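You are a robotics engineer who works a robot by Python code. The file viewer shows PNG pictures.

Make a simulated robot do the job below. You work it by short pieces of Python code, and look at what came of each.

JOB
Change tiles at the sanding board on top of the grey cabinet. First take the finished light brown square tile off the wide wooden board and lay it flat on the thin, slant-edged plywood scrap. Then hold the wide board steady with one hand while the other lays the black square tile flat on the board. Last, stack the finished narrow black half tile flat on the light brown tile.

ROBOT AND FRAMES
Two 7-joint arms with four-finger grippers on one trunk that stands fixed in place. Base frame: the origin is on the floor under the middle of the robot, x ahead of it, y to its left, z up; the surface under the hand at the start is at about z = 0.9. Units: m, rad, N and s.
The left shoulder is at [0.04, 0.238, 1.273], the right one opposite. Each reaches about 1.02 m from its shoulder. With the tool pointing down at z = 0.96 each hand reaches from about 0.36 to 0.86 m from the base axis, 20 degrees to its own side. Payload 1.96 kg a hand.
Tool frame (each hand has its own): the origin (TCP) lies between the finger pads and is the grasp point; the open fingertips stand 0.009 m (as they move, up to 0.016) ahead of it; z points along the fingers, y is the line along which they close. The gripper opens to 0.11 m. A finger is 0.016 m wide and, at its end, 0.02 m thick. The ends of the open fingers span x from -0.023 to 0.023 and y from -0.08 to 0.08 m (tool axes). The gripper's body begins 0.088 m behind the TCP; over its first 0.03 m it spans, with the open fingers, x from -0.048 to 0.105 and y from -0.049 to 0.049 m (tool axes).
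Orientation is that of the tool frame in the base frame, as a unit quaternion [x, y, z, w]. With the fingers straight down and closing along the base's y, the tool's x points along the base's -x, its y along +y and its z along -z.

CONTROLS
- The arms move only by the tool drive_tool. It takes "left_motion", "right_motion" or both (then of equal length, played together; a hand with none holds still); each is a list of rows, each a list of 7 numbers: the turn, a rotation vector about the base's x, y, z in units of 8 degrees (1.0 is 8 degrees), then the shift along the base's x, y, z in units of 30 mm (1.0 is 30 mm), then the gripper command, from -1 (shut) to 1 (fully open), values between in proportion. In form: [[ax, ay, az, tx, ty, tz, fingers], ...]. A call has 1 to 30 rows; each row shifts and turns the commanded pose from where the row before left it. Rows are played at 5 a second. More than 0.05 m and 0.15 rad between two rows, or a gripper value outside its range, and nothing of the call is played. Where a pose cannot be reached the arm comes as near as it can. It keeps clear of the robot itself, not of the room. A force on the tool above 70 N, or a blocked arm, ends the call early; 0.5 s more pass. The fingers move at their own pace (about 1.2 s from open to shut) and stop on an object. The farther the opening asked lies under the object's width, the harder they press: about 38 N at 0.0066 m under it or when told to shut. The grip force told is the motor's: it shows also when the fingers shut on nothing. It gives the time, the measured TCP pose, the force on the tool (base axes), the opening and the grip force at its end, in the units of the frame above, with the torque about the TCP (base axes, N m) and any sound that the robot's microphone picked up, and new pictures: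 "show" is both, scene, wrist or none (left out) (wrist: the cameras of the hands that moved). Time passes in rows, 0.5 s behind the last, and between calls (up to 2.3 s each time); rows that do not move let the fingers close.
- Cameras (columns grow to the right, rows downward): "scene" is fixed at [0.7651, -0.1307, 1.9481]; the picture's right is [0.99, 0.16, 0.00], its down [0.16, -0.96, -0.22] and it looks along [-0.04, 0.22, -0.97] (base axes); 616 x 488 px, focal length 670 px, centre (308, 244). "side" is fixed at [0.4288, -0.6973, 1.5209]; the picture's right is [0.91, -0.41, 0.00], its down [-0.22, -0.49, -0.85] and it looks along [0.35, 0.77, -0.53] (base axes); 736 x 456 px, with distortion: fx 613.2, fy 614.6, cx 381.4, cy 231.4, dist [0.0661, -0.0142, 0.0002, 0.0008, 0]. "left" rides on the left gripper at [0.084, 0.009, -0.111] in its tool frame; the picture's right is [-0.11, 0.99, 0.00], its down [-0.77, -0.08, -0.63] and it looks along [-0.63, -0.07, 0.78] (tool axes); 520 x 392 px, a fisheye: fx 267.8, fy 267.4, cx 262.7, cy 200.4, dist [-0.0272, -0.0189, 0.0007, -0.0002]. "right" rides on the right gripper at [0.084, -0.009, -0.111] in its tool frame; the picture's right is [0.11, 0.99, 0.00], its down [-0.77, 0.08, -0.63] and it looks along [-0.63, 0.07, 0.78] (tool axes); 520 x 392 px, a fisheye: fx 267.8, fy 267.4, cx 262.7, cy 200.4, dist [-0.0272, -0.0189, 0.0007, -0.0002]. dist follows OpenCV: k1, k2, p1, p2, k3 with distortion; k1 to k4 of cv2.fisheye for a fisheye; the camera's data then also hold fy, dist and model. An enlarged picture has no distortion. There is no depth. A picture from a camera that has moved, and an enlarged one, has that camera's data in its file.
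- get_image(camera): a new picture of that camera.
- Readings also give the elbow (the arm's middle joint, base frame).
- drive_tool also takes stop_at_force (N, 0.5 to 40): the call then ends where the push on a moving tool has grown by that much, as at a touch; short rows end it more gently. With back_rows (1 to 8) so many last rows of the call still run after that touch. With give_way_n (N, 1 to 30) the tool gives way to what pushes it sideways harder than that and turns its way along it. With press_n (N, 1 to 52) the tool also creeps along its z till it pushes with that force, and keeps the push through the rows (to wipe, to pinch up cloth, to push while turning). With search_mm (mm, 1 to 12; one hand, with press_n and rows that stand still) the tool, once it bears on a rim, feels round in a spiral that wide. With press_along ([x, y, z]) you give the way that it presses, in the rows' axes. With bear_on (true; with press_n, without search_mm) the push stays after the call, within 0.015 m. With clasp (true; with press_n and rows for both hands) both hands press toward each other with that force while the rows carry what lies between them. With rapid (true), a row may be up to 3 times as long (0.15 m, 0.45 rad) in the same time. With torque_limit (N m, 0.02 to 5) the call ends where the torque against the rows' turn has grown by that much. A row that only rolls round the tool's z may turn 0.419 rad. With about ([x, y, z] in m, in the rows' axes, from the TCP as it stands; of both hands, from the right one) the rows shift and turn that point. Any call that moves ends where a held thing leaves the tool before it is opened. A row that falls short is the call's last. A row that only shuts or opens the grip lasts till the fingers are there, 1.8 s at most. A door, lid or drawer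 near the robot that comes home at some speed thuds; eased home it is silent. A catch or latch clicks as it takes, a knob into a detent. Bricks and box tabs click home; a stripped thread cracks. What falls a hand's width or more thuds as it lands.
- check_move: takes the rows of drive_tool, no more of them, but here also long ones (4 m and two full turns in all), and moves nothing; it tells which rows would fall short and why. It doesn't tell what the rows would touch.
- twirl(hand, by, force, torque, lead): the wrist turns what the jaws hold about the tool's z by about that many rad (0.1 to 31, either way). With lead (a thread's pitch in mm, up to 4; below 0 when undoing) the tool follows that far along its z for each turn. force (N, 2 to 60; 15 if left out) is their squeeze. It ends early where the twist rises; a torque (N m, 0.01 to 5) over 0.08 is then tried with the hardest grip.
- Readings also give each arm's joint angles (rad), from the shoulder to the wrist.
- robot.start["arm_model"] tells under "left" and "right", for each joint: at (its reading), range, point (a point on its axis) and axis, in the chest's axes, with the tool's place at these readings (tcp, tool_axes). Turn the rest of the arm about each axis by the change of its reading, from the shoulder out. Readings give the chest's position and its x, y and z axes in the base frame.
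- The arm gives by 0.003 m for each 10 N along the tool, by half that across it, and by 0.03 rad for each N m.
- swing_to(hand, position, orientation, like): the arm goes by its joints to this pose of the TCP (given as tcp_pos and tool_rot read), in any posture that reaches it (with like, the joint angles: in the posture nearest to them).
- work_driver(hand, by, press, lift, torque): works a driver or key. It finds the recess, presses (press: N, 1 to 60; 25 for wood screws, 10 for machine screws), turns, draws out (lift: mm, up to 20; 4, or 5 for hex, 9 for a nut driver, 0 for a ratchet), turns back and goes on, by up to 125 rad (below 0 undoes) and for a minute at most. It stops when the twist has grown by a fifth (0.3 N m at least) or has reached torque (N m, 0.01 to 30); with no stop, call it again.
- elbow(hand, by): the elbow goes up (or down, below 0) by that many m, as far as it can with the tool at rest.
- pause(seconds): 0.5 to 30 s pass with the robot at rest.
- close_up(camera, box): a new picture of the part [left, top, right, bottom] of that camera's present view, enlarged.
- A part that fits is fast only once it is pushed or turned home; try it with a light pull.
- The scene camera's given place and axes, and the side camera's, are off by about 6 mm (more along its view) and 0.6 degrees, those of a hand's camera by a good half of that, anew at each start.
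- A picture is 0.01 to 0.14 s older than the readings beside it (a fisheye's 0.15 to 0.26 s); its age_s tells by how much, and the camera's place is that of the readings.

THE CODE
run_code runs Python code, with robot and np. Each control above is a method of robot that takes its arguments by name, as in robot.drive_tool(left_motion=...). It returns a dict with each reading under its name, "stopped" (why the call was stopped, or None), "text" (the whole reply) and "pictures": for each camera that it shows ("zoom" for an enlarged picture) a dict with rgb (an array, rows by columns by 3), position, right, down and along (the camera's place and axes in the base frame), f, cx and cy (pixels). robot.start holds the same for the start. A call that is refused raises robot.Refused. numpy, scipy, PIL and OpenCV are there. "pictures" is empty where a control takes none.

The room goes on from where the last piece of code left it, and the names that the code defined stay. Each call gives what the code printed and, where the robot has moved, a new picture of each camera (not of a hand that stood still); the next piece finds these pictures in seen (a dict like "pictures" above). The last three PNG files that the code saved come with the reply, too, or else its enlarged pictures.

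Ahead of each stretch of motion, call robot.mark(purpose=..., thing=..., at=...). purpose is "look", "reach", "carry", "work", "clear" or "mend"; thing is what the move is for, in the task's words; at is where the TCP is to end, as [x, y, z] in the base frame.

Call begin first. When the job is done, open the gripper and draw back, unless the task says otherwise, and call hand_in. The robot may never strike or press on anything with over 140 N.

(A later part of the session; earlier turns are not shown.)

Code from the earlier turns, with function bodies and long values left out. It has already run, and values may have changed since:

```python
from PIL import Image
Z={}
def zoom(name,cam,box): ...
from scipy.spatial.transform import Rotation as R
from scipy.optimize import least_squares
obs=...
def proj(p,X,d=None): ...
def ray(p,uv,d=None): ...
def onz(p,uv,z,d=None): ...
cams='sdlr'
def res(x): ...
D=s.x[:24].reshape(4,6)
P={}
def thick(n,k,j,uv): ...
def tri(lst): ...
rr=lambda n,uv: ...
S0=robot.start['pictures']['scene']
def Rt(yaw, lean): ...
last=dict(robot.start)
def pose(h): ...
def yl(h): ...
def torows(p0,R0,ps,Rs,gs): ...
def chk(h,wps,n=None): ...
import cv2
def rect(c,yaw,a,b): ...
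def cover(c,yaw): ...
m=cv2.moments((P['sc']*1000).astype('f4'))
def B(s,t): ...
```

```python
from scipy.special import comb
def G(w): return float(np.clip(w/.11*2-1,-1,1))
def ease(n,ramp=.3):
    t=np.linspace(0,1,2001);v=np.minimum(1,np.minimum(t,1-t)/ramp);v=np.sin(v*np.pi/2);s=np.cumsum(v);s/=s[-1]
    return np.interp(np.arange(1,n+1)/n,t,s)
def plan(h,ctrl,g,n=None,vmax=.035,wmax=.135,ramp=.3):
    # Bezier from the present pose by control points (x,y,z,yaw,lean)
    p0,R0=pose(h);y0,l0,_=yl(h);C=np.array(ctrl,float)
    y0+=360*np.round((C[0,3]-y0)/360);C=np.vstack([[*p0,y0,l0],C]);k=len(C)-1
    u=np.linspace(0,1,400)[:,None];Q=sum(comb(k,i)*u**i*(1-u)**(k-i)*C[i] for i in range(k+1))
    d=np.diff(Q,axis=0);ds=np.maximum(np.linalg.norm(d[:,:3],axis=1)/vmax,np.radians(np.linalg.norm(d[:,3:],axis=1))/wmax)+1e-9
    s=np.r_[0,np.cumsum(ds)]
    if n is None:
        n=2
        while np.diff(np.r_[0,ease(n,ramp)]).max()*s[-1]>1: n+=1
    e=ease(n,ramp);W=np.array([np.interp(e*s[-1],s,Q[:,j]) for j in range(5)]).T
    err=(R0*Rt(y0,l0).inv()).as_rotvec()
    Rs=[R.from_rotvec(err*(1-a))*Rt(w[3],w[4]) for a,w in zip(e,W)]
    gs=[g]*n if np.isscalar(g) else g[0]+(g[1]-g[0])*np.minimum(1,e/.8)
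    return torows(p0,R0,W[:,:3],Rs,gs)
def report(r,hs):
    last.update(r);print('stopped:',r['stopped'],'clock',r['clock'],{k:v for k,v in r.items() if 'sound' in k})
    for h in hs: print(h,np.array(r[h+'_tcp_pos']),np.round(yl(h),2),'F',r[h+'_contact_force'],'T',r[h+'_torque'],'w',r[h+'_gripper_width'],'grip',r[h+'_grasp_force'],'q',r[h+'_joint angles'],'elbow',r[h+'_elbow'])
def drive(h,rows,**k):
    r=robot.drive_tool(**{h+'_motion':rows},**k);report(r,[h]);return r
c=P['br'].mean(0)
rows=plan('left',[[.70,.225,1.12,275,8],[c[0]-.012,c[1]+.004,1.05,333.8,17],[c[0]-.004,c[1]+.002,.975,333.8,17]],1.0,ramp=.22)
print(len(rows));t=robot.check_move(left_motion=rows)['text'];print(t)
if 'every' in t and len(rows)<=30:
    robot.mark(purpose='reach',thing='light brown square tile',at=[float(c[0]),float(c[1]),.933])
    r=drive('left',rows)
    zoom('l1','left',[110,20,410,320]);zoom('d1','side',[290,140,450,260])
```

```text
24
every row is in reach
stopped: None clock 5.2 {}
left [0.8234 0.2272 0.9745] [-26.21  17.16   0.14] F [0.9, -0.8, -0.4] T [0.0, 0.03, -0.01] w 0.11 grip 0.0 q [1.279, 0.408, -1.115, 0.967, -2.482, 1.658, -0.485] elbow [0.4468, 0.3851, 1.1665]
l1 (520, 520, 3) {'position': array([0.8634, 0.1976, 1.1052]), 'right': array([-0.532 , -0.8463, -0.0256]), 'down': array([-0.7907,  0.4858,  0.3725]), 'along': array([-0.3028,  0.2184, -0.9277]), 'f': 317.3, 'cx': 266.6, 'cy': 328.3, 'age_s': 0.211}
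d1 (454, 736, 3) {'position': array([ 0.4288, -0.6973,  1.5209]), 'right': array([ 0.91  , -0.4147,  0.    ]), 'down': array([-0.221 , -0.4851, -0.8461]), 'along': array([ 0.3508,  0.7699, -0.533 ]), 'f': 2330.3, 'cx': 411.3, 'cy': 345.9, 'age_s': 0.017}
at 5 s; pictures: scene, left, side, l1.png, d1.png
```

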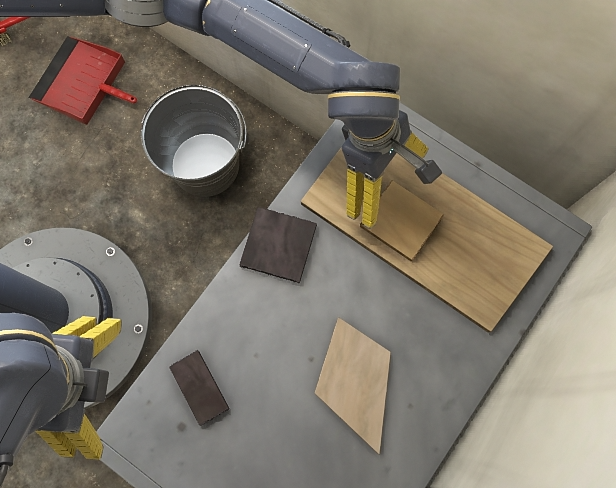

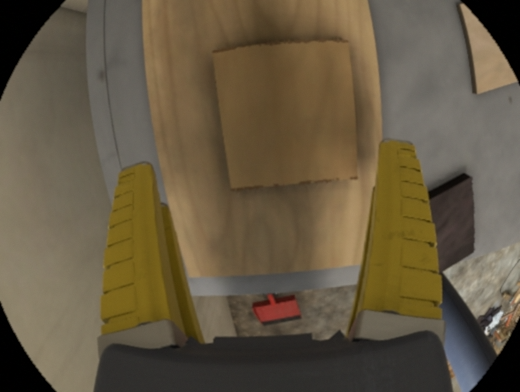

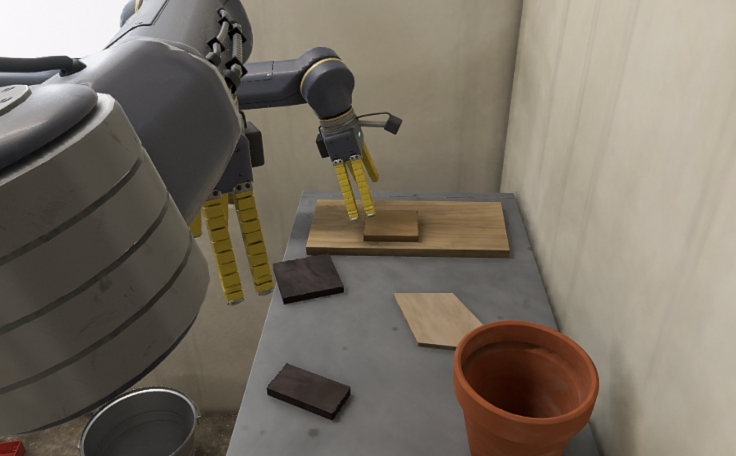

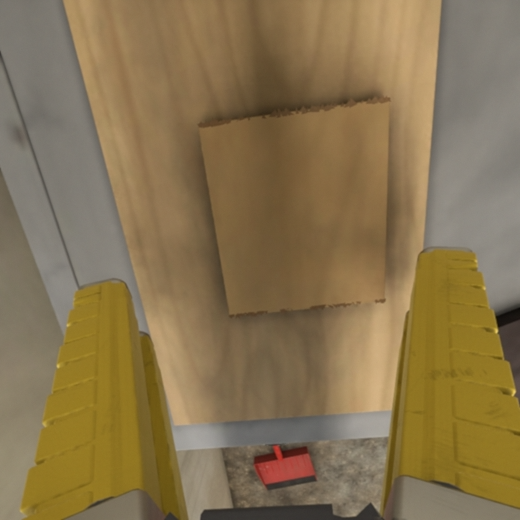

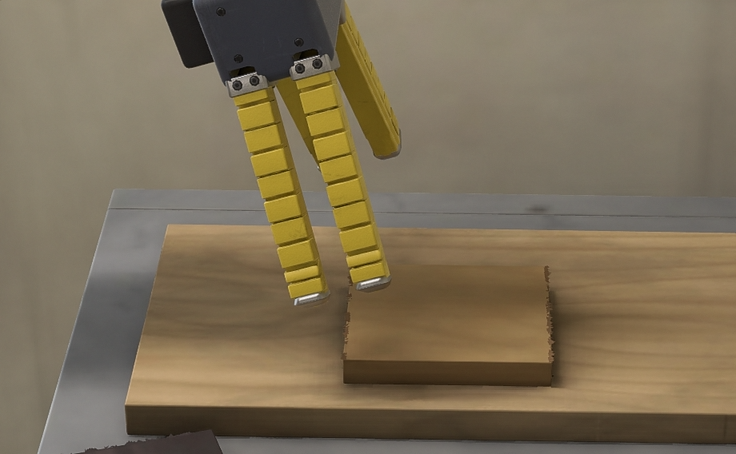

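```python
print(r['text'])
zoom('s2','scene',[340,165,460,275]);zoom('d2','side',[330,185,450,265])
a=robot.get_image(camera='scene')['pictures']['scene']['rgb'].astype(int)
Image.fromarray(np.clip(np.abs(a-S0['rgb'].astype(int))*3,0,255).astype('u1')).save('diff.png')
for z in(.925,.928,.931):
    q=np.array([onz(Z['l1'],uv,z) for uv in[(229,316),(199,125),(390,98),(385,301)]]);e=np.roll(q,-1,0)-q
    print(z,q.mean(0),np.linalg.norm(e,axis=1),np.degrees(np.arctan2(e[:,1],e[:,0])))
```

```text
clock: 5.2
left_tcp_pos: [0.8234, 0.2272, 0.9745]
left_tool_rot: [0.963, -0.224, 0.145, 0.035]
left_contact_force: [0.9, -0.8, -0.4]
left_torque: [0.0, 0.03, -0.01]
left_gripper_width: 0.11
left_grasp_force: 0.0
left_joint angles: [1.279, 0.408, -1.115, 0.967, -2.482, 1.658, -0.485]
left_elbow: [0.4468, 0.3851, 1.1665]
right_tcp_pos: [0.5069, -0.1459, 1.1597]
right_tool_rot: [-0.042, 0.999, 0.001, 0.0]
right_contact_force: [1.3, -0.1, -0.7]
right_torque: [-0.01, -0.01, -0.03]
right_gripper_width: 0.11
right_grasp_force: 0.1
right_joint angles: [1.92, 0.63, -1.712, 1.991, -1.868, 1.838, -2.473]
right_elbow: [0.3939, -0.4748, 1.3983]
left joints allow a turn about the tool's z of: [2.618, -3.665]
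chest position: [0.0015, -0.0001, 1.2721]
chest axes: [[1.0, 0.0, 0.0], [0.0, 1.0, 0.0], [0.0, 0.0, 1.0]]
s2 (488, 616, 3) {'position': array([ 0.7651, -0.1307,  1.9481]), 'right': array([0.9864, 0.1643, 0.    ]), 'down': array([ 0.1601, -0.9612, -0.2246]), 'along': array([-0.0369,  0.2215, -0.9745]), 'f': 2974.1, 'cx': -100.1, 'cy': 350.5, 'age_s': 0.031}
d2 (454, 736, 3) {'position': array([ 0.4288, -0.6973,  1.5209]), 'right': array([ 0.91  , -0.4147,  0.    ]), 'down': array([-0.221 , -0.4851, -0.8461]), 'along': array([ 0.3508,  0.7699, -0.533 ]), 'f': 3493.0, 'cx': 319.3, 'cy': 263.4, 'age_s': 0.017}
0.925 [0.8479 0.1916 0.925 ] [0.0996 0.0917 0.1    0.0927] [ -26.1984 -115.6202  154.371    64.1432]
0.928 [0.8482 0.1917 0.928 ] [0.0979 0.0902 0.0983 0.0912] [ -26.1984 -115.6202  154.371    64.1432]
0.931 [0.8484 0.1918 0.931 ] [0.0963 0.0887 0.0966 0.0896] [ -26.1984 -115.6202  154.371    64.1432]
at 5 s; pictures: s2.png, d2.png, diff.png
```

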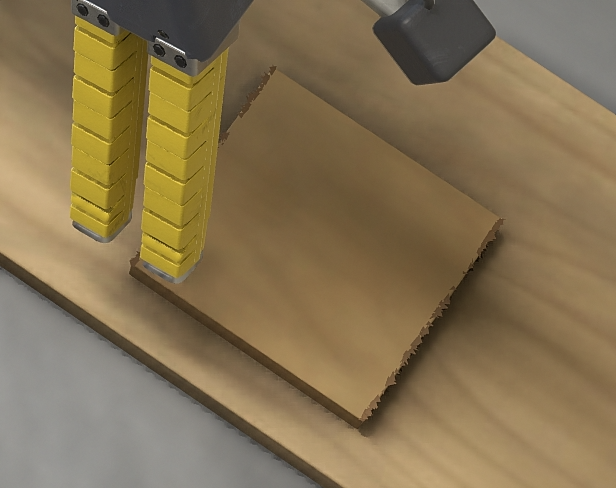

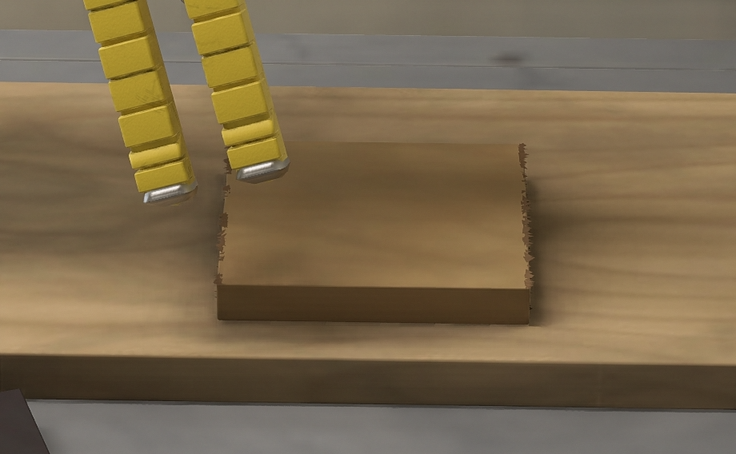

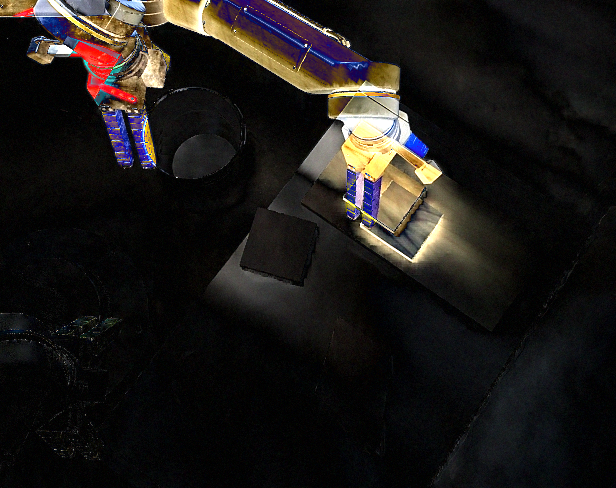

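```python
obs['br2']={'s2':[(272,68),(501,220),(363,420),(131,265)],'d2':[None,(523,145),(530,289),(218,285)],'l1':[(229,316),(199,125),(390,98),(385,301)]}
obs['bd']['l1']=[(175,426),None,None,None]
def cam(n,Dl=None):
    p=Z[n];d=(DL if Dl is None else Dl)[cams.index(n[0])]
    M=np.array([p['right'],p['down'],p['along']]);c=np.array(p['position'])+d[:3]@M
    M=R.from_rotvec(d[3:]).as_matrix().T@M
    return dict(position=c,right=M[0],down=M[1],along=M[2],f=p['f'],cx=p['cx'],cy=p['cy'])
def bundle():
    global DL,P,H
    keys=list(obs);K=len(keys)
    X0=np.array([[onz(Z[list(obs[k])[0]],uv,0.91) for uv in obs[k][list(obs[k])[0]]] for k in keys])
    def res(x):
        Dl=x[:24].reshape(4,6);XY=x[24:24+8*K].reshape(K,4,2);zz=x[24+8*K:];r=[]
        for i,k in enumerate(keys):
            for n,l in obs[k].items():
                p=cam(n,Dl)
                for j,uv in enumerate(l):
                    if uv is not None: r+=list((proj(p,[*XY[i,j],zz[i]])-uv)/(1.5 if n[0] in 'sd' else 1.2))
        for c in range(4):
            s=1 if c<2 else .55
            r+=list(Dl[c,:3]/(np.array([.004,.004,.006])*s))+list(Dl[c,3:]/(.006*s))
        return np.array(r)
    s=least_squares(res,np.r_[np.zeros(24),X0[...,:2].ravel(),[.91]*K])
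    DL=s.x[:24].reshape(4,6);XY=s.x[24:24+8*K].reshape(K,4,2);zz=s.x[24+8*K:]
    print(DL,s.cost,np.abs(s.fun).max());H={}
    sd=np.sqrt(np.diag(np.linalg.inv(s.jac.T@s.jac)))
    for i,k in enumerate(keys):
        P[k]=XY[i];H[k]=zz[i];e=np.roll(XY[i],-1,0)-XY[i]
        print(k,'z %.4f'%zz[i],'c',XY[i].mean(0),'sd',sd[24+8*i:26+8*i],'%.4f'%sd[24+8*K+i],'len',np.linalg.norm(e,axis=1),'ang',np.round(np.degrees(np.arctan2(e[:,1],e[:,0])),1))
bundle()
p0,R0=pose('left')
for lab,l in dict(nearR=[('s2',(100,236)),('d2',(170,199))],farR=[('s2',(168,276)),('d2',(263,176)),('l1',(447,250))],farL=[('d1',(388,156)),('l1',(101,283))]).items():
    print(lab,R0.inv().apply(tri([ray(cam(n),uv) for n,uv in l])-p0))
# finger corners seen by the hand camera, on the plane x=0.023 of the tool
for uv in[(76,289),(124,283),(421,252),(474,252)]:
    c_,v_=ray(cam('l1'),uv);c_=R0.inv().apply(c_-p0);v_=R0.inv().apply(v_);print(c_+v_*(.023-c_[0])/v_[0])
```

```text
[[-0.0053 -0.0065 -0.0034  0.0148 -0.0043 -0.0034]
 [ 0.0012 -0.0036  0.002  -0.0008  0.0004 -0.0014]
 [ 0.0014 -0.0043 -0.0049  0.0019 -0.0031 -0.0024]
 [ 0.     -0.0071 -0.0051  0.0051  0.0028 -0.0028]] 68.16157435288866 6.226888903118777
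br z 0.9262 c [0.8197 0.2274] sd [0.0008 0.0007] 0.0023 len [0.0988 0.0902 0.0984 0.0906] ang [ -26.3 -116.   154.    64.2]
bd z 0.9103 c [0.8928 0.1925] sd [0.0008 0.0008] 0.0023 len [0.3694 0.1729 0.3629 0.1732] ang [ -25.9 -118.8  154.2   63.4]
bk z 0.9086 c [0.6651 0.119 ] sd [0.0006 0.0006] 0.0022 len [0.0998 0.0998 0.0998 0.0994] ang [ -6.4 -96.2 173.3  83.8]
hf z 0.9096 c [ 0.5857 -0.1233] sd [0.0009 0.0012] 0.0022 len [0.0494 0.1    0.0492 0.0999] ang [  39.7  -50.9 -140.5  129.3]
sc z 0.9037 c [ 0.8198 -0.0693] sd [0.0009 0.001 ] 0.0022 len [0.0967 0.1535 0.132  0.1214] ang [-24.  -88.2 146.6  81.9]
br2 z 0.9264 c [0.8533 0.187 ] sd [0.0008 0.0007] 0.0022 len [0.0997 0.0911 0.0992 0.0918] ang [ -26.  -115.7  154.4   64.6]
nearR [-0.0196  0.0764  0.0069]
farR [0.0159 0.0787 0.0077]
farL [ 0.0121 -0.0812  0.0236]
[ 0.023  -0.0856  0.0153]
[ 0.023  -0.0629  0.0167]
[0.023  0.0725 0.0188]
[0.023  0.0928 0.0142]
at 5 s; pictures: none, as the robot has not moved
```

```python
zoom('l2','left',[110,20,410,320]);zoom('s3','scene',[320,135,440,235]);zoom('d3','side',[300,140,420,225])
```

```text
l2 (520, 520, 3) {'position': array([0.8634, 0.1976, 1.1052]), 'right': array([-0.532 , -0.8463, -0.0256]), 'down': array([-0.7907,  0.4858,  0.3725]), 'along': array([-0.3028,  0.2184, -0.9277]), 'f': 317.3, 'cx': 266.6, 'cy': 328.3, 'age_s': 0.211}
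s3 (488, 616, 3) {'position': array([ 0.7651, -0.1307,  1.9481]), 'right': array([0.9864, 0.1643, 0.    ]), 'down': array([ 0.1601, -0.9612, -0.2246]), 'along': array([-0.0369,  0.2215, -0.9745]), 'f': 3271.5, 'cx': -43.4, 'cy': 531.9, 'age_s': 0.031}
d3 (454, 736, 3) {'position': array([ 0.4288, -0.6973,  1.5209]), 'right': array([ 0.91  , -0.4147,  0.    ]), 'down': array([-0.221 , -0.4851, -0.8461]), 'along': array([ 0.3508,  0.7699, -0.533 ]), 'f': 3290.8, 'cx': 482.6, 'cy': 488.5, 'age_s': 0.017}
at 5 s; pictures: l2.png, s3.png, d3.png
```

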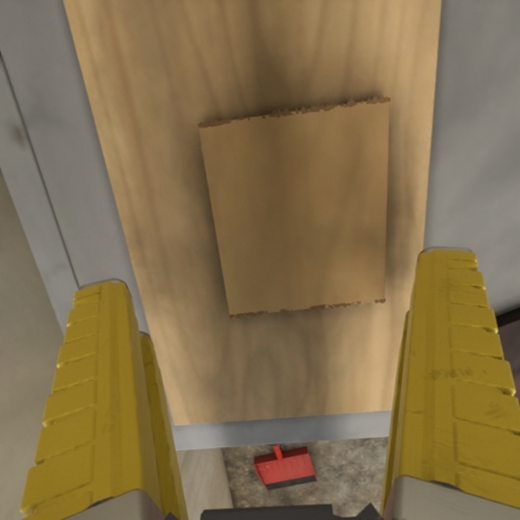

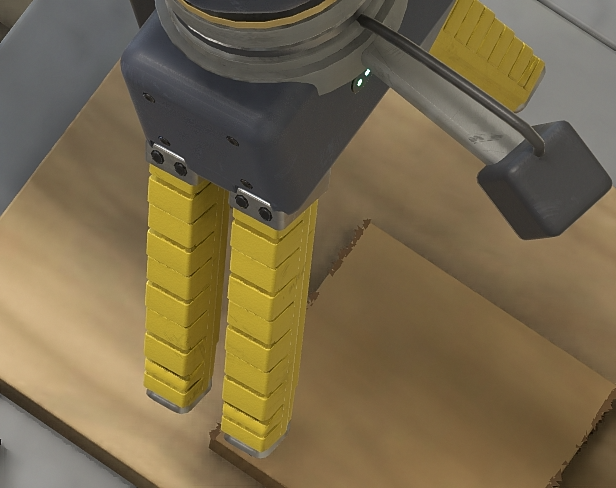

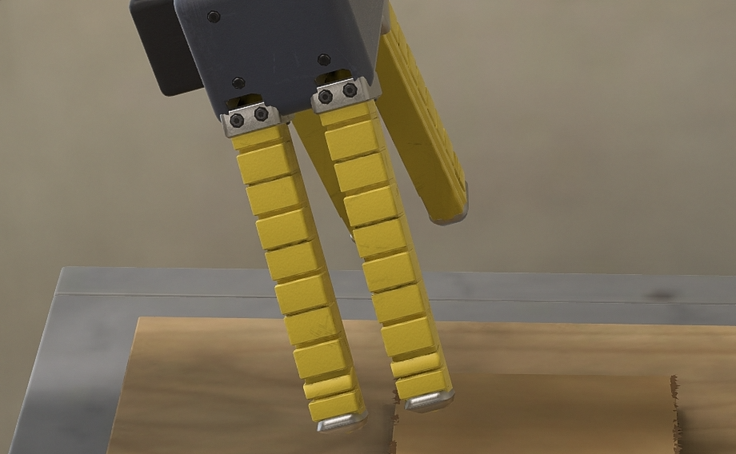

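```python
st=robot.start
TP={'L0':(np.array(st['left_tcp_pos']),R.from_quat(st['left_tool_rot'])),'R0':(np.array(st['right_tcp_pos']),R.from_quat(st['right_tool_rot'])),'L1':pose('left')}
# screws ordered by tool x ascending: 4 on the mounts, 2 on the body
scr=[('s3','L1',1,[(157,157),(180,168),(241,202),(265,213),(164,140),(246,184)]),
('d3','L1',1,[(237,121),(260,114),(325,97),(349,90),(238,82),(324,60)]),
('s_fing','L0',-1,[(336,184),(304,181),(221,176),(189,174),(306,160),(195,152)]),
('d_fing','R0',-1,[(390,48),(364,54),(293,71),None,(370,15),None])]
def bundle(skip=(),verbose=False):
    global DL,P,H
    keys=list(obs);K=len(keys)
    X0=np.array([[onz(Z[list(obs[k])[0]],uv,0.91) for uv in obs[k][list(obs[k])[0]]] for k in keys])
    lab=[]
    def res(x):
        lab.clear()
        Dl=x[:24].reshape(4,6);XY=x[24:24+8*K].reshape(K,4,2);zz=x[24+8*K:24+9*K];a,b,y0,z0,y1,z1=x[24+9*K:];r=[]
        for i,k in enumerate(keys):
            for n,l in obs[k].items():
                if n in skip: continue
                p=cam(n,Dl)
                for j,uv in enumerate(l):
                    if uv is not None: r+=list((proj(p,[*XY[i,j],zz[i]])-uv)/(1.5 if n[0] in 'sd' else 1.2));lab.append((k,n,j))
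        for n,tp,sg,l in scr:
            p=cam(n,Dl);pts=[(-a-b,y0,z0),(-a+b,y0,z0),(a-b,y0,z0),(a+b,y0,z0),(-a,y1,z1),(a,y1,z1)]
            for q,uv in zip(pts,l):
                if uv is not None: r+=list((proj(p,TP[tp][0]+TP[tp][1].apply(np.array(q)*[1,sg,1]))-uv)/4);lab.append((n,tp))
        for c in range(4):
            s=1 if c<2 else .55
            r+=list(Dl[c,:3]/(np.array([.004,.004,.006])*s))+list(Dl[c,3:]/(.006*s))
        return np.array(r)
    s=least_squares(res,np.r_[np.zeros(24),X0[...,:2].ravel(),[.91]*K,.015,.004,.048,-.085,.045,-.095])
    DL=s.x[:24].reshape(4,6);XY=s.x[24:24+8*K].reshape(K,4,2);zz=s.x[24+8*K:]
    print(DL,s.cost,np.abs(s.fun).max(),s.x[-6:]);H={}
    sd=np.sqrt(np.diag(np.linalg.pinv(s.jac.T@s.jac)))
    for i,k in enumerate(keys):
        P[k]=XY[i];H[k]=zz[i];e=np.roll(XY[i],-1,0)-XY[i]
        print(k,'z %.4f'%zz[i],'c',XY[i].mean(0),'sd',sd[24+8*i:26+8*i],'%.4f'%sd[24+8*K+i],'len',np.linalg.norm(e,axis=1),'ang',np.round(np.degrees(np.arctan2(e[:,1],e[:,0])),1))
    for i,l in enumerate(lab):
        if np.abs(s.fun[2*i:2*i+2]).max()>2: print(l,s.fun[2*i:2*i+2])
bundle(skip=('l1','l_all','r_all'));bundle(skip=('l1',));bundle()
```

```text
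[[-0.0044 -0.0022 -0.0028  0.0123 -0.0029 -0.0035]
 [ 0.005   0.002  -0.0002  0.0033  0.0024 -0.0031]
 [-0.     -0.      0.      0.      0.     -0.    ]
 [-0.      0.      0.     -0.     -0.     -0.    ]] 8.953572757502902 2.0449628889255163 [ 0.0148  0.0041  0.049  -0.0944  0.0481 -0.1063]
br z 0.9285 c [0.8229 0.2197] sd [0.0025 0.0038] 0.0047 len [0.0983 0.09   0.0982 0.0905] ang [ -26.1 -116.   154.2   64.1]
bd z 0.9142 c [0.8949 0.1847] sd [0.0026 0.0044] 0.0048 len [0.3698 0.1723 0.3612 0.1735] ang [ -26.1 -118.9  154.1   64. ]
bk z 0.9097 c [0.669  0.1123] sd [0.0013 0.0035] 0.0048 len [0.0996 0.0994 0.0996 0.0989] ang [ -6.2 -96.2 173.6  83.8]
hf z 0.9099 c [ 0.5895 -0.1294] sd [0.0008 0.0026] 0.0048 len [0.0496 0.0997 0.0492 0.0993] ang [  40.   -50.9 -140.5  129.3]
sc z 0.9050 c [ 0.8232 -0.0756] sd [0.0019 0.0026] 0.0047 len [0.0964 0.1532 0.1318 0.1213] ang [-23.9 -88.2 146.8  81.8]
br2 z 0.9283 c [0.8567 0.1794] sd [0.0026 0.0035] 0.0047 len [0.0989 0.09   0.0985 0.0907] ang [ -25.8 -115.8  154.6   64.4]
[[-0.006  -0.003  -0.0062  0.0158  0.0001 -0.0017]
 [ 0.0026 -0.0018  0.0008  0.0036  0.0039 -0.0014]
 [-0.0012  0.0004 -0.0021 -0.0018 -0.0027  0.001 ]
 [-0.0017 -0.0041 -0.0048  0.0019  0.0007 -0.0019]] 23.008979076071505 2.639089494785141 [ 0.0149  0.0041  0.0451 -0.0972  0.0443 -0.1091]
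br z 0.9304 c [0.8243 0.2245] sd [0.0015 0.002 ] 0.0026 len [0.0986 0.0902 0.0983 0.0906] ang [ -26.3 -116.2  153.9   64. ]
bd z 0.9157 c [0.8965 0.1895] sd [0.0016 0.0024] 0.0027 len [0.3706 0.1728 0.3621 0.1737] ang [ -26.1 -119.   154.1   63.8]
bk z 0.9120 c [0.6697 0.1168] sd [0.0009 0.0017] 0.0026 len [0.0996 0.0998 0.0996 0.0993] ang [ -6.5 -96.4 173.2  83.7]
hf z 0.9121 c [ 0.5896 -0.1251] sd [0.0007 0.0013] 0.0026 len [0.0494 0.0999 0.0492 0.0997] ang [  39.6  -51.  -140.6  129.1]
sc z 0.9070 c [ 0.8236 -0.0717] sd [0.0013 0.0014] 0.0026 len [0.0967 0.1535 0.132  0.1214] ang [-24.1 -88.4 146.5  81.7]
br2 z 0.9303 c [0.8579 0.1839] sd [0.0016 0.0019] 0.0026 len [0.0991 0.0903 0.0987 0.091 ] ang [ -26.  -116.   154.4   64.3]
[[ 0.0001  0.0022 -0.008   0.0234 -0.0084 -0.0043]
 [ 0.0073 -0.006  -0.0029  0.0015 -0.0039  0.0009]
 [ 0.0012 -0.0035 -0.011  -0.0035 -0.0033 -0.0032]
 [-0.0006 -0.0044 -0.0071  0.0025  0.0028 -0.0034]] 104.98156260253376 5.850318319904204 [ 0.0149  0.0041  0.0466 -0.1024  0.0458 -0.1143]
br z 0.9321 c [0.8206 0.227 ] sd [0.0008 0.0007] 0.0021 len [0.0989 0.0904 0.0986 0.0909] ang [ -26.4 -115.9  153.9   64.3]
bd z 0.9164 c [0.8933 0.192 ] sd [0.0008 0.0008] 0.0021 len [0.3701 0.1732 0.3634 0.1738] ang [ -26.  -118.7  154.1   63.5]
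bk z 0.9140 c [0.666  0.1185] sd [0.0005 0.0006] 0.0021 len [0.1001 0.1002 0.1    0.0998] ang [ -6.5 -96.1 173.3  83.9]
hf z 0.9138 c [ 0.5873 -0.1238] sd [0.0006 0.0009] 0.0021 len [0.0495 0.1003 0.0493 0.1001] ang [  39.8  -50.8 -140.4  129.3]
sc z 0.9083 c [ 0.8213 -0.0696] sd [0.0008 0.0008] 0.0021 len [0.0968 0.1531 0.1314 0.1217] ang [-24.1 -88.3 146.7  82. ]
br2 z 0.9320 c [0.8541 0.1867] sd [0.0008 0.0007] 0.0020 len [0.0997 0.0912 0.0991 0.0919] ang [ -26.  -115.6  154.4   64.7]
('bd', 'l_all', 1) [-0.5278 -2.1315]
('bd', 'l1', 0) [-1.7574  5.8503]
('bk', 'l_all', 2) [2.2966 1.2263]
('br2', 'l1', 0) [ 1.2394 -2.2645]
('br2', 'l1', 3) [-0.8262 -3.0375]
at 5 s; pictures: none, as the robot has not moved
```

```python
r=robot.pause(seconds=0.5);report(r,['left'])
zoom('l4','left',[110,20,410,320]);zoom('s4','scene',[340,165,460,275]);zoom('d4','side',[330,185,450,265])
```

```text
stopped: None clock 5.7 {}
left [0.8234 0.2274 0.9748] [-26.45  17.18   0.22] F [-0.3, -0.7, -0.1] T [0.03, 0.01, 0.01] w 0.11 grip 0.0 q [1.279, 0.408, -1.115, 0.969, -2.484, 1.658, -0.485] elbow [0.4441, 0.3874, 1.1695]
l4 (520, 520, 3) {'position': array([0.8632, 0.1977, 1.1055]), 'right': array([-0.5323, -0.8461, -0.0265]), 'down': array([-0.791 ,  0.4859,  0.3718]), 'along': array([-0.3018,  0.2189, -0.9279]), 'f': 317.3, 'cx': 266.6, 'cy': 328.3, 'age_s': 0.187}
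s4 (488, 616, 3) {'position': array([ 0.7651, -0.1307,  1.9481]), 'right': array([0.9864, 0.1643, 0.    ]), 'down': array([ 0.1601, -0.9612, -0.2246]), 'along': array([-0.0369,  0.2215, -0.9745]), 'f': 2974.1, 'cx': -100.1, 'cy': 350.5, 'age_s': 0.04}
d4 (454, 736, 3) {'position': array([ 0.4288, -0.6973,  1.5209]), 'right': array([ 0.91  , -0.4147,  0.    ]), 'down': array([-0.221 , -0.4851, -0.8461]), 'along': array([ 0.3508,  0.7699, -0.533 ]), 'f': 3493.0, 'cx': 319.3, 'cy': 263.4, 'age_s': 0.026}
at 6 s; pictures: scene, side, l4.png, s4.png, d4.png
```

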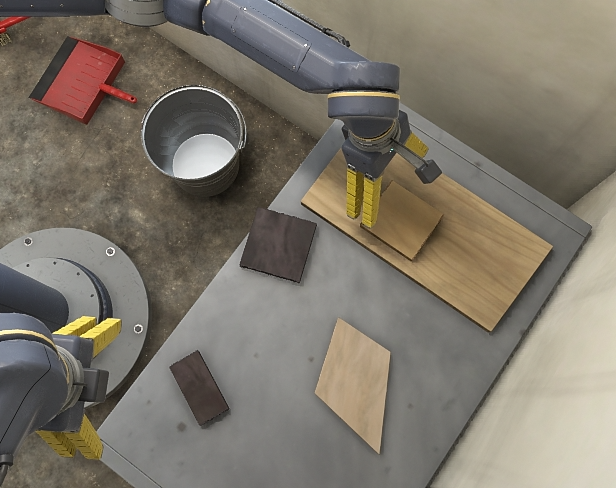

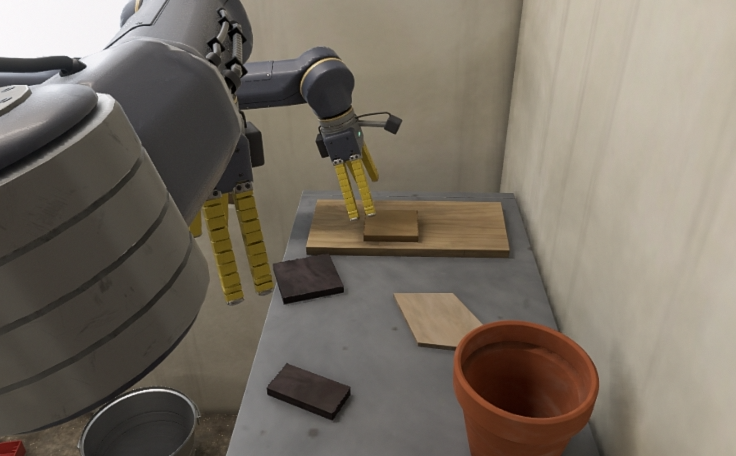

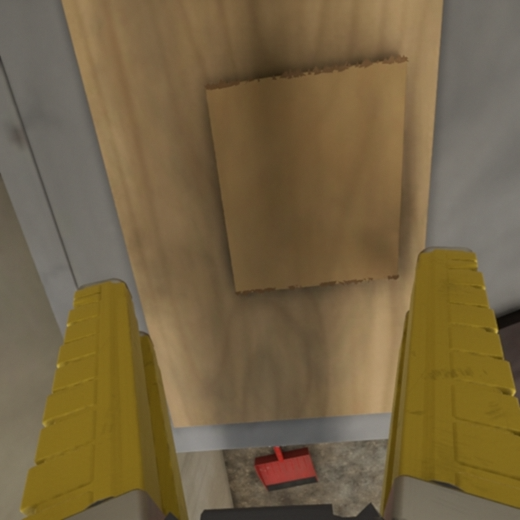

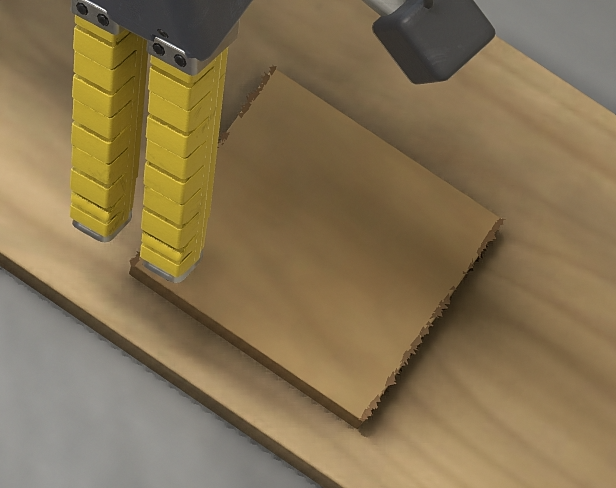

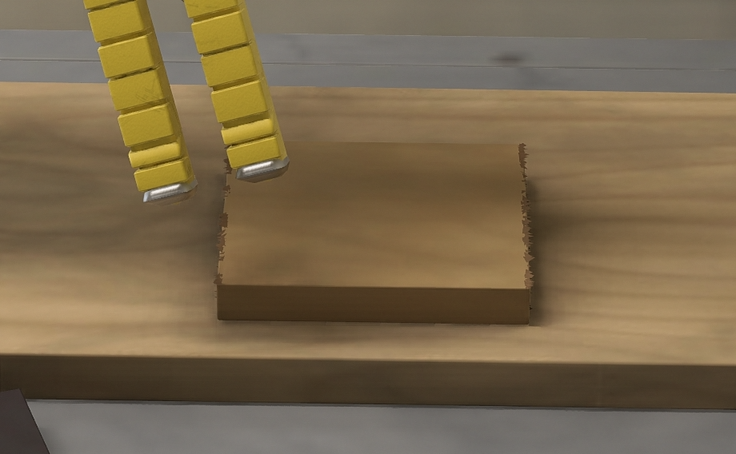

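```python
del obs['br2']['l1'],obs['bd']['l1']
obs['br2']['l4']=[(235,293),(206,88),(406,58),(398,278)]
obs['bd']['l4']=[(174,428),None,None,None]
bundle()
c=P['br2'].mean(0)
print(chk('left',[([*c,.96],334.1,17),([*c,.925],334.1,17),([*c,.96],334.1,17),([.84,.06,.965],342,17),([.821,-.067,.95],350,17),([.821,-.067,.92],350,17)]))
p0,R0=pose('left')
for uv in[(76,289),(124,283),(421,252),(474,252)]:
    c_,v_=ray(cam('l4'),uv);c_=R0.inv().apply(c_-p0);v_=R0.inv().apply(v_);print(c_+v_*(.023-c_[0])/v_[0])
for lab,l in dict(nearR=[('s3',(165,404)),('d3',(340,428))],farR=[('s3',(243,450)),('d3',(428,406))]).items():
    print(lab,R0.inv().apply(tri([ray(cam(n),uv) for n,uv in l])-p0))
```

```text
[[-0.0072 -0.0035 -0.0054  0.0149  0.0013 -0.0013]
 [ 0.0019 -0.0013  0.0019  0.0039  0.0048 -0.0016]
 [-0.0019  0.0009 -0.0007 -0.0018 -0.0029  0.001 ]
 [-0.002  -0.004  -0.0044  0.0017  0.0004 -0.0017]] 25.510430404162697 2.4807454617252485 [ 0.0149  0.0041  0.0454 -0.0968  0.0446 -0.1087]
br z 0.9306 c [0.8244 0.2237] sd [0.0008 0.0007] 0.0021 len [0.0985 0.0901 0.0981 0.0905] ang [ -26.3 -116.2  153.9   64. ]
bd z 0.9160 c [0.8965 0.1887] sd [0.0008 0.0008] 0.0021 len [0.3702 0.1726 0.3616 0.1735] ang [ -26.1 -119.1  154.1   63.8]
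bk z 0.9122 c [0.67   0.1162] sd [0.0005 0.0006] 0.0021 len [0.0995 0.0996 0.0994 0.0991] ang [ -6.5 -96.4 173.2  83.6]
hf z 0.9123 c [ 0.5899 -0.1254] sd [0.0006 0.0009] 0.0021 len [0.0494 0.0997 0.0492 0.0995] ang [  39.6  -51.  -140.6  129.1]
sc z 0.9073 c [ 0.8236 -0.0722] sd [0.0008 0.0008] 0.0021 len [0.0965 0.1534 0.1319 0.1213] ang [-24.1 -88.4 146.5  81.6]
br2 z 0.9306 c [0.8581 0.1831] sd [0.0008 0.0006] 0.0020 len [0.0985 0.0901 0.0986 0.0912] ang [ -26.2 -115.9  154.4   64. ]
every row is in reach
[ 0.023  -0.0799  0.0023]
[ 0.023  -0.0594  0.0035]
[0.023  0.0624 0.0057]
[0.023  0.0807 0.0016]
nearR [-0.0142  0.0797  0.0035]
farR [0.0162 0.0802 0.0032]
at 6 s; pictures: scene, side
```

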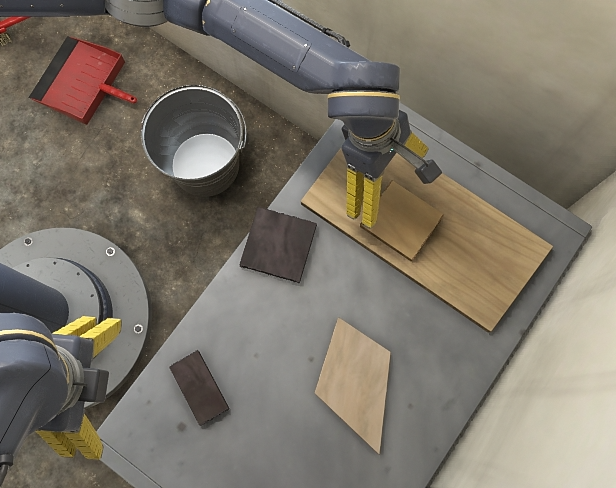

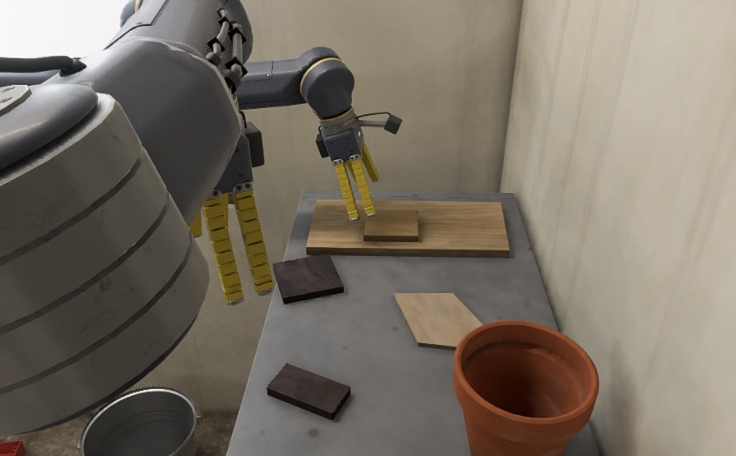

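```python
c=P['br2'].mean(0)+.002*np.array([np.cos(np.radians(-26)),np.sin(np.radians(-26))])
rows=plan('left',[[*c,.975,334.1,17],[*c,.968,334.1,17],[*c,.9368,334.1,17]],1.0,vmax=.016,ramp=.4)
print(len(rows))
robot.mark(purpose='reach',thing='light brown square tile',at=[float(c[0]),float(c[1]),.937])
r=drive('left',rows)
zoom('l5','left',[110,40,430,340]);zoom('d5','side',[330,185,450,265]);zoom('s5','scene',[340,165,460,275])
```

```text
8
stopped: None clock 7.8 {}
left [0.8576 0.1821 0.9373] [-25.81  16.86  -0.09] F [0.3, -0.6, -0.2] T [-0.02, -0.01, -0.03] w 0.11 grip 0.1 q [1.297, 0.211, -1.114, 0.628, -2.464, 1.527, -0.546] elbow [0.4641, 0.3038, 1.1683]
l5 (520, 520, 3) {'position': array([0.8989, 0.1522, 1.0679]), 'right': array([-0.5246, -0.8508, -0.0317]), 'down': array([-0.7941,  0.4754,  0.3787]), 'along': array([-0.3071,  0.2238, -0.925 ]), 'f': 307.6, 'cx': 242.3, 'cy': 283.5, 'age_s': 0.2}
d5 (454, 736, 3) {'position': array([ 0.4288, -0.6973,  1.5209]), 'right': array([ 0.91  , -0.4147,  0.    ]), 'down': array([-0.221 , -0.4851, -0.8461]), 'along': array([ 0.3508,  0.7699, -0.533 ]), 'f': 3493.0, 'cx': 319.3, 'cy': 263.4, 'age_s': 0.039}
s5 (488, 616, 3) {'position': array([ 0.7651, -0.1307,  1.9481]), 'right': array([0.9864, 0.1643, 0.    ]), 'down': array([ 0.1601, -0.9612, -0.2246]), 'along': array([-0.0369,  0.2215, -0.9745]), 'f': 2974.1, 'cx': -100.1, 'cy': 350.5, 'age_s': 0.019}
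at 8 s; pictures: scene, left, side, l5.png, d5.png, s5.png
```

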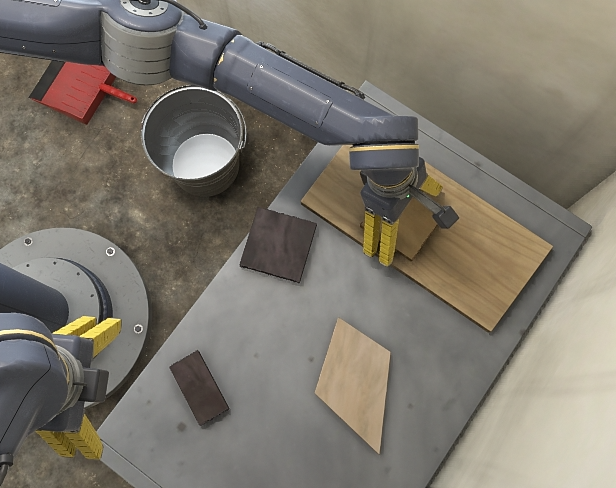

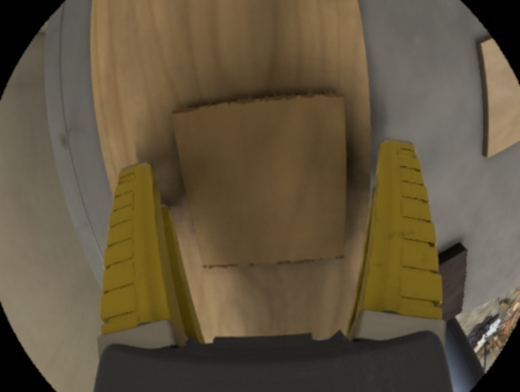

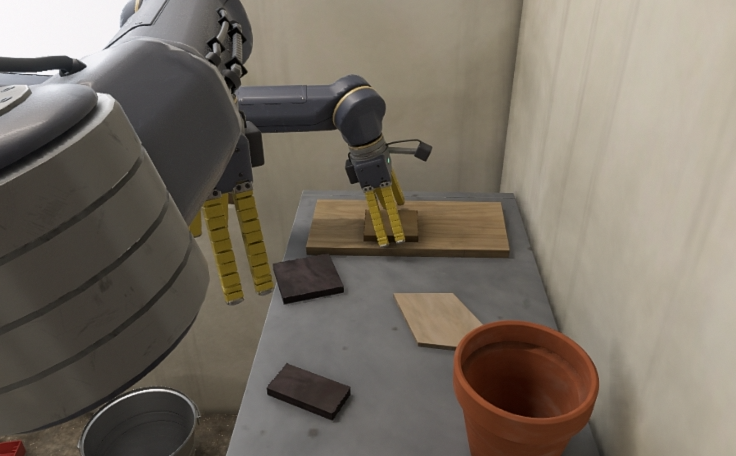

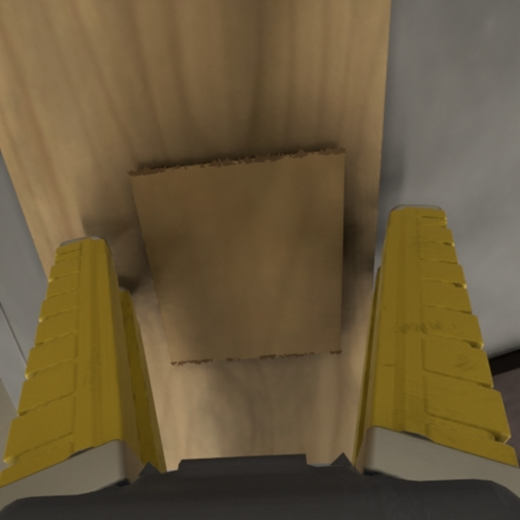

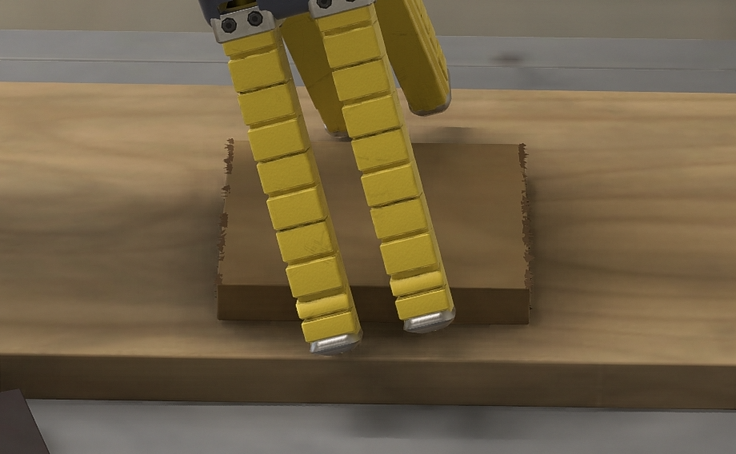

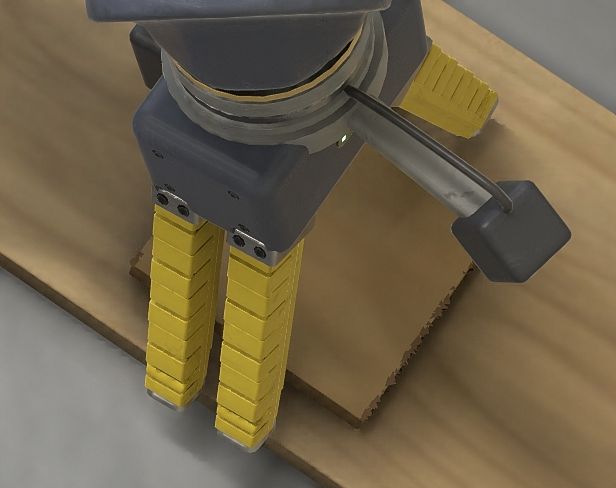

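```python
obs['br2']['l5']=[(171,363),(130,175),(345,151),(341,352)]
bundle()
robot.mark(purpose='reach',thing='light brown square tile',at=list(last['left_tcp_pos']))
r=drive('left',[[0,0,0,0,0,0,G(w)] for w in(.097,.086,.075)]+[[0,0,0,0,0,0,G(.075)]])
zoom('l6','left',[110,40,430,340]);zoom('d6','side',[330,185,450,265]);zoom('s6','scene',[340,165,460,275])
```

```text
[[-0.0077 -0.0035 -0.005   0.0154  0.0015 -0.0013]
 [ 0.0017 -0.0021  0.0029  0.0042  0.0046 -0.0014]
 [-0.0017  0.001  -0.001  -0.0029 -0.0031  0.0012]
 [-0.0015 -0.0036 -0.0046  0.0013  0.0007 -0.0015]] 28.694315795267382 2.5651354674504767 [ 0.0148  0.0041  0.0455 -0.0978  0.0447 -0.1097]
br z 0.9318 c [0.824  0.2237] sd [0.0007 0.0007] 0.0020 len [0.0983 0.09   0.098  0.0904] ang [ -26.3 -116.2  153.9   64. ]
bd z 0.9172 c [0.896  0.1888] sd [0.0008 0.0008] 0.0020 len [0.3696 0.1724 0.3611 0.1732] ang [ -26.1 -119.1  154.1   63.7]
bk z 0.9134 c [0.6698 0.1164] sd [0.0005 0.0006] 0.0020 len [0.0994 0.0995 0.0993 0.099 ] ang [ -6.5 -96.4 173.2  83.6]
hf z 0.9135 c [ 0.5898 -0.1248] sd [0.0006 0.0009] 0.0020 len [0.0493 0.0996 0.0491 0.0994] ang [  39.6  -51.1 -140.6  129.1]
sc z 0.9085 c [ 0.8232 -0.0717] sd [0.0007 0.0008] 0.0020 len [0.0964 0.1532 0.1317 0.1211] ang [-24.1 -88.4 146.5  81.6]
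br2 z 0.9319 c [0.8576 0.1832] sd [0.0007 0.0006] 0.0019 len [0.098  0.0899 0.0982 0.0911] ang [ -26.3 -115.9  154.4   64. ]
stopped: None clock 9.5 {}
left [0.8585 0.1812 0.9362] [-25.81  16.86  -0.09] F [-0.3, -0.3, -0.5] T [0.0, -0.06, 0.01] w 0.0908 grip 36.7 q [1.297, 0.209, -1.115, 0.627, -2.464, 1.525, -0.546] elbow [0.4679, 0.3003, 1.1666]
l6 (520, 520, 3) {'position': array([0.8995, 0.1523, 1.0658]), 'right': array([-0.5253, -0.8504, -0.0325]), 'down': array([-0.7928,  0.4751,  0.3818]), 'along': array([-0.3091,  0.2263, -0.9237]), 'f': 307.6, 'cx': 242.3, 'cy': 283.5, 'age_s': 0.213}
d6 (454, 736, 3) {'position': array([ 0.4288, -0.6973,  1.5209]), 'right': array([ 0.91  , -0.4147,  0.    ]), 'down': array([-0.221 , -0.4851, -0.8461]), 'along': array([ 0.3508,  0.7699, -0.533 ]), 'f': 3493.0, 'cx': 319.3, 'cy': 263.4, 'age_s': 0.019}
s6 (488, 616, 3) {'position': array([ 0.7651, -0.1307,  1.9481]), 'right': array([0.9864, 0.1643, 0.    ]), 'down': array([ 0.1601, -0.9612, -0.2246]), 'along': array([-0.0369,  0.2215, -0.9745]), 'f': 2974.1, 'cx': -100.1, 'cy': 350.5, 'age_s': 0.032}
at 10 s; pictures: scene, left, side, l6.png, d6.png, s6.png
```

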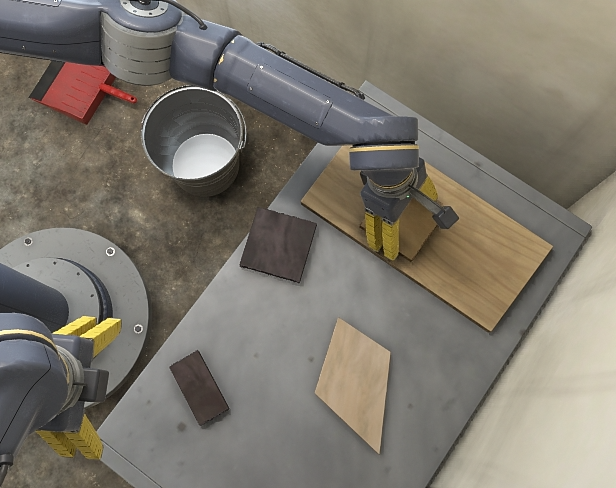

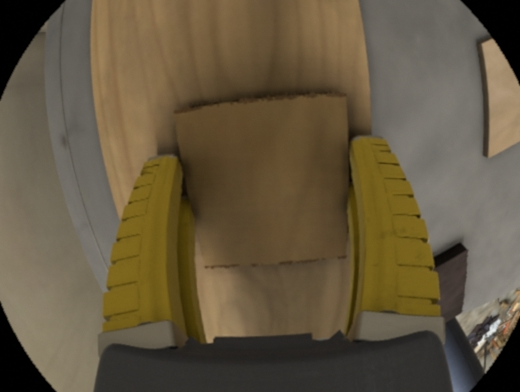

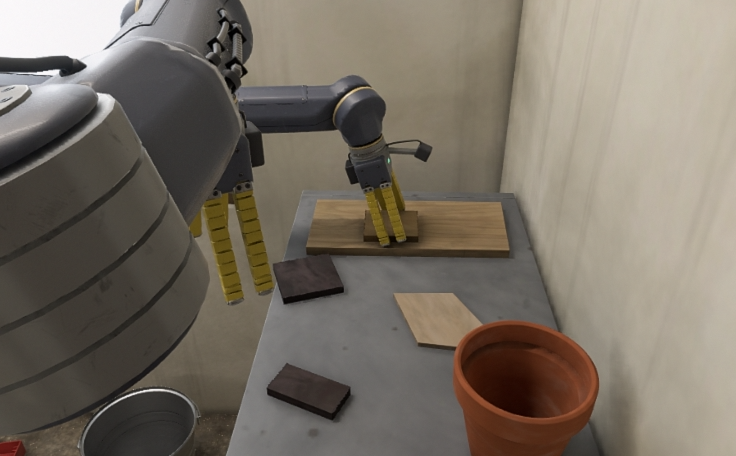

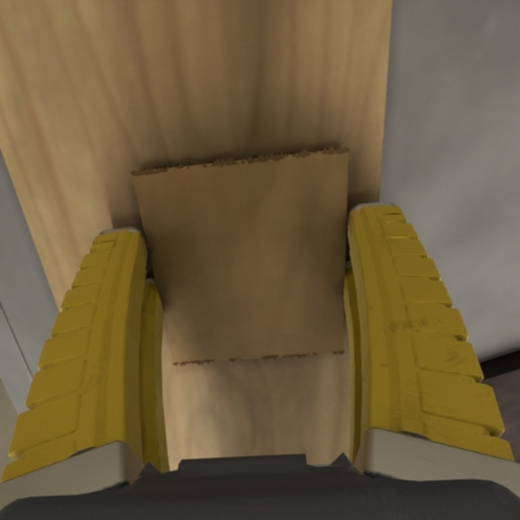

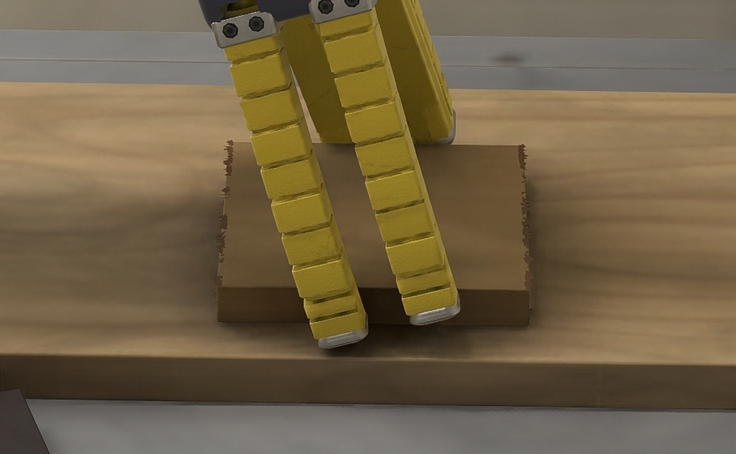

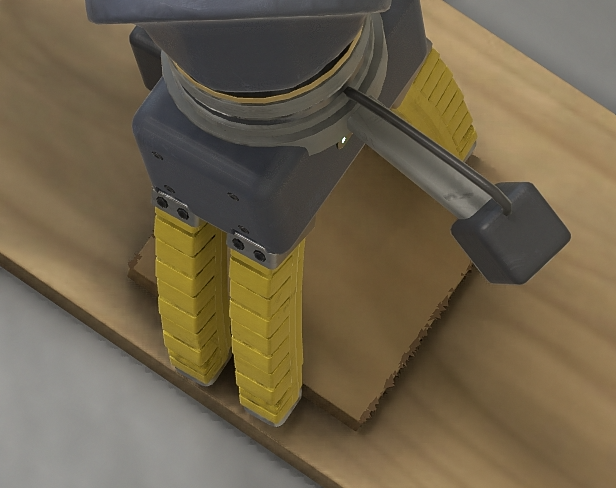

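```python
pg,Rg=pose('left');off=Rg.inv().apply(np.r_[P['br2'].mean(0)+[-.0003,-.0006],H['br2']]-pg)
b=max((cover((x,y),-8),x,y) for x in np.arange(.81,.84,.0005) for y in np.arange(-.09,-.03,.0005));print(b)
seat=np.array(b[1:]);zt=pg[2]-(H['bd']-H['sc'])
tgt=seat-Rt(352,16.9).apply(off)[:2];print(tgt,zt)
rows=plan('left',[[pg[0]-.002,pg[1],1.0,334.2,16.9],[.825,.06,.985,343,16.9],[*tgt,.98,352,16.9],[*tgt,zt+.009,352,16.9]],G(.075),vmax=.028,ramp=.4)
t=robot.check_move(left_motion=rows)['text'];print(len(rows),t)
print(pg+np.cumsum(np.array(rows)[:,3:6],0)*.03)
if 'every' in t:
    robot.mark(purpose='carry',thing='light brown square tile',at=[float(tgt[0]),float(tgt[1]),float(zt)])
    r=drive('left',rows)
    zoom('l7','left',[110,40,430,340]);zoom('d7','side',[380,270,510,360]);zoom('s7','scene',[270,310,440,465])
```

```text
(0.9939908189838436, np.float64(0.819999999999999), np.float64(-0.06699999999999998))
[ 0.8215 -0.0679] 0.9275314489418834
15 every row is in reach
[[ 0.8583  0.1811  0.9398]
 [ 0.8574  0.1787  0.9498]
 [ 0.8547  0.1691  0.9628]
 [ 0.8504  0.1508  0.973 ]
 [ 0.8455  0.127   0.9789]
 [ 0.8406  0.1007  0.9816]
 [ 0.8363  0.0738  0.982 ]
 [ 0.8324  0.047   0.9807]
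 [ 0.829   0.0201  0.9779]
 [ 0.8261 -0.0062  0.9736]
 [ 0.8239 -0.0304  0.9674]
 [ 0.8224 -0.0502  0.9593]
 [ 0.8217 -0.0632  0.9492]
 [ 0.8216 -0.0676  0.94  ]
 [ 0.8215 -0.0679  0.9365]]
stopped: None clock 13.0 {}
left [ 0.8218 -0.0681  0.9374] [-7.96 16.92 -0.26] F [0.2, 0.7, -1.5] T [-0.02, 0.0, 0.04] w 0.0908 grip 36.3 q [1.372, -0.223, -1.372, 0.389, -2.428, 1.449, 0.079] elbow [0.4532, 0.1093, 1.1952]
l7 (520, 520, 3) {'position': array([ 0.8698, -0.0831,  1.0675]), 'right': array([-0.2399, -0.9702, -0.0342]), 'down': array([-0.9015,  0.2095,  0.3785]), 'along': array([-0.3601,  0.1217, -0.9249]), 'f': 307.6, 'cx': 242.3, 'cy': 283.5, 'age_s': 0.189}
d7 (454, 736, 3) {'position': array([ 0.4288, -0.6973,  1.5209]), 'right': array([ 0.91  , -0.4147,  0.    ]), 'down': array([-0.221 , -0.4851, -0.8461]), 'along': array([ 0.3508,  0.7699, -0.533 ]), 'f': 3113.4, 'cx': 46.1, 'cy': -195.1, 'age_s': 0.028}
s7 (488, 616, 3) {'position': array([ 0.7651, -0.1307,  1.9481]), 'right': array([0.9864, 0.1643, 0.    ]), 'down': array([ 0.1601, -0.9612, -0.2246]), 'along': array([-0.0369,  0.2215, -0.9745]), 'f': 2110.6, 'cx': 160.0, 'cy': -207.8, 'age_s': 0.042}
at 13 s; pictures: scene, left, side, l7.png, d7.png, s7.png
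```

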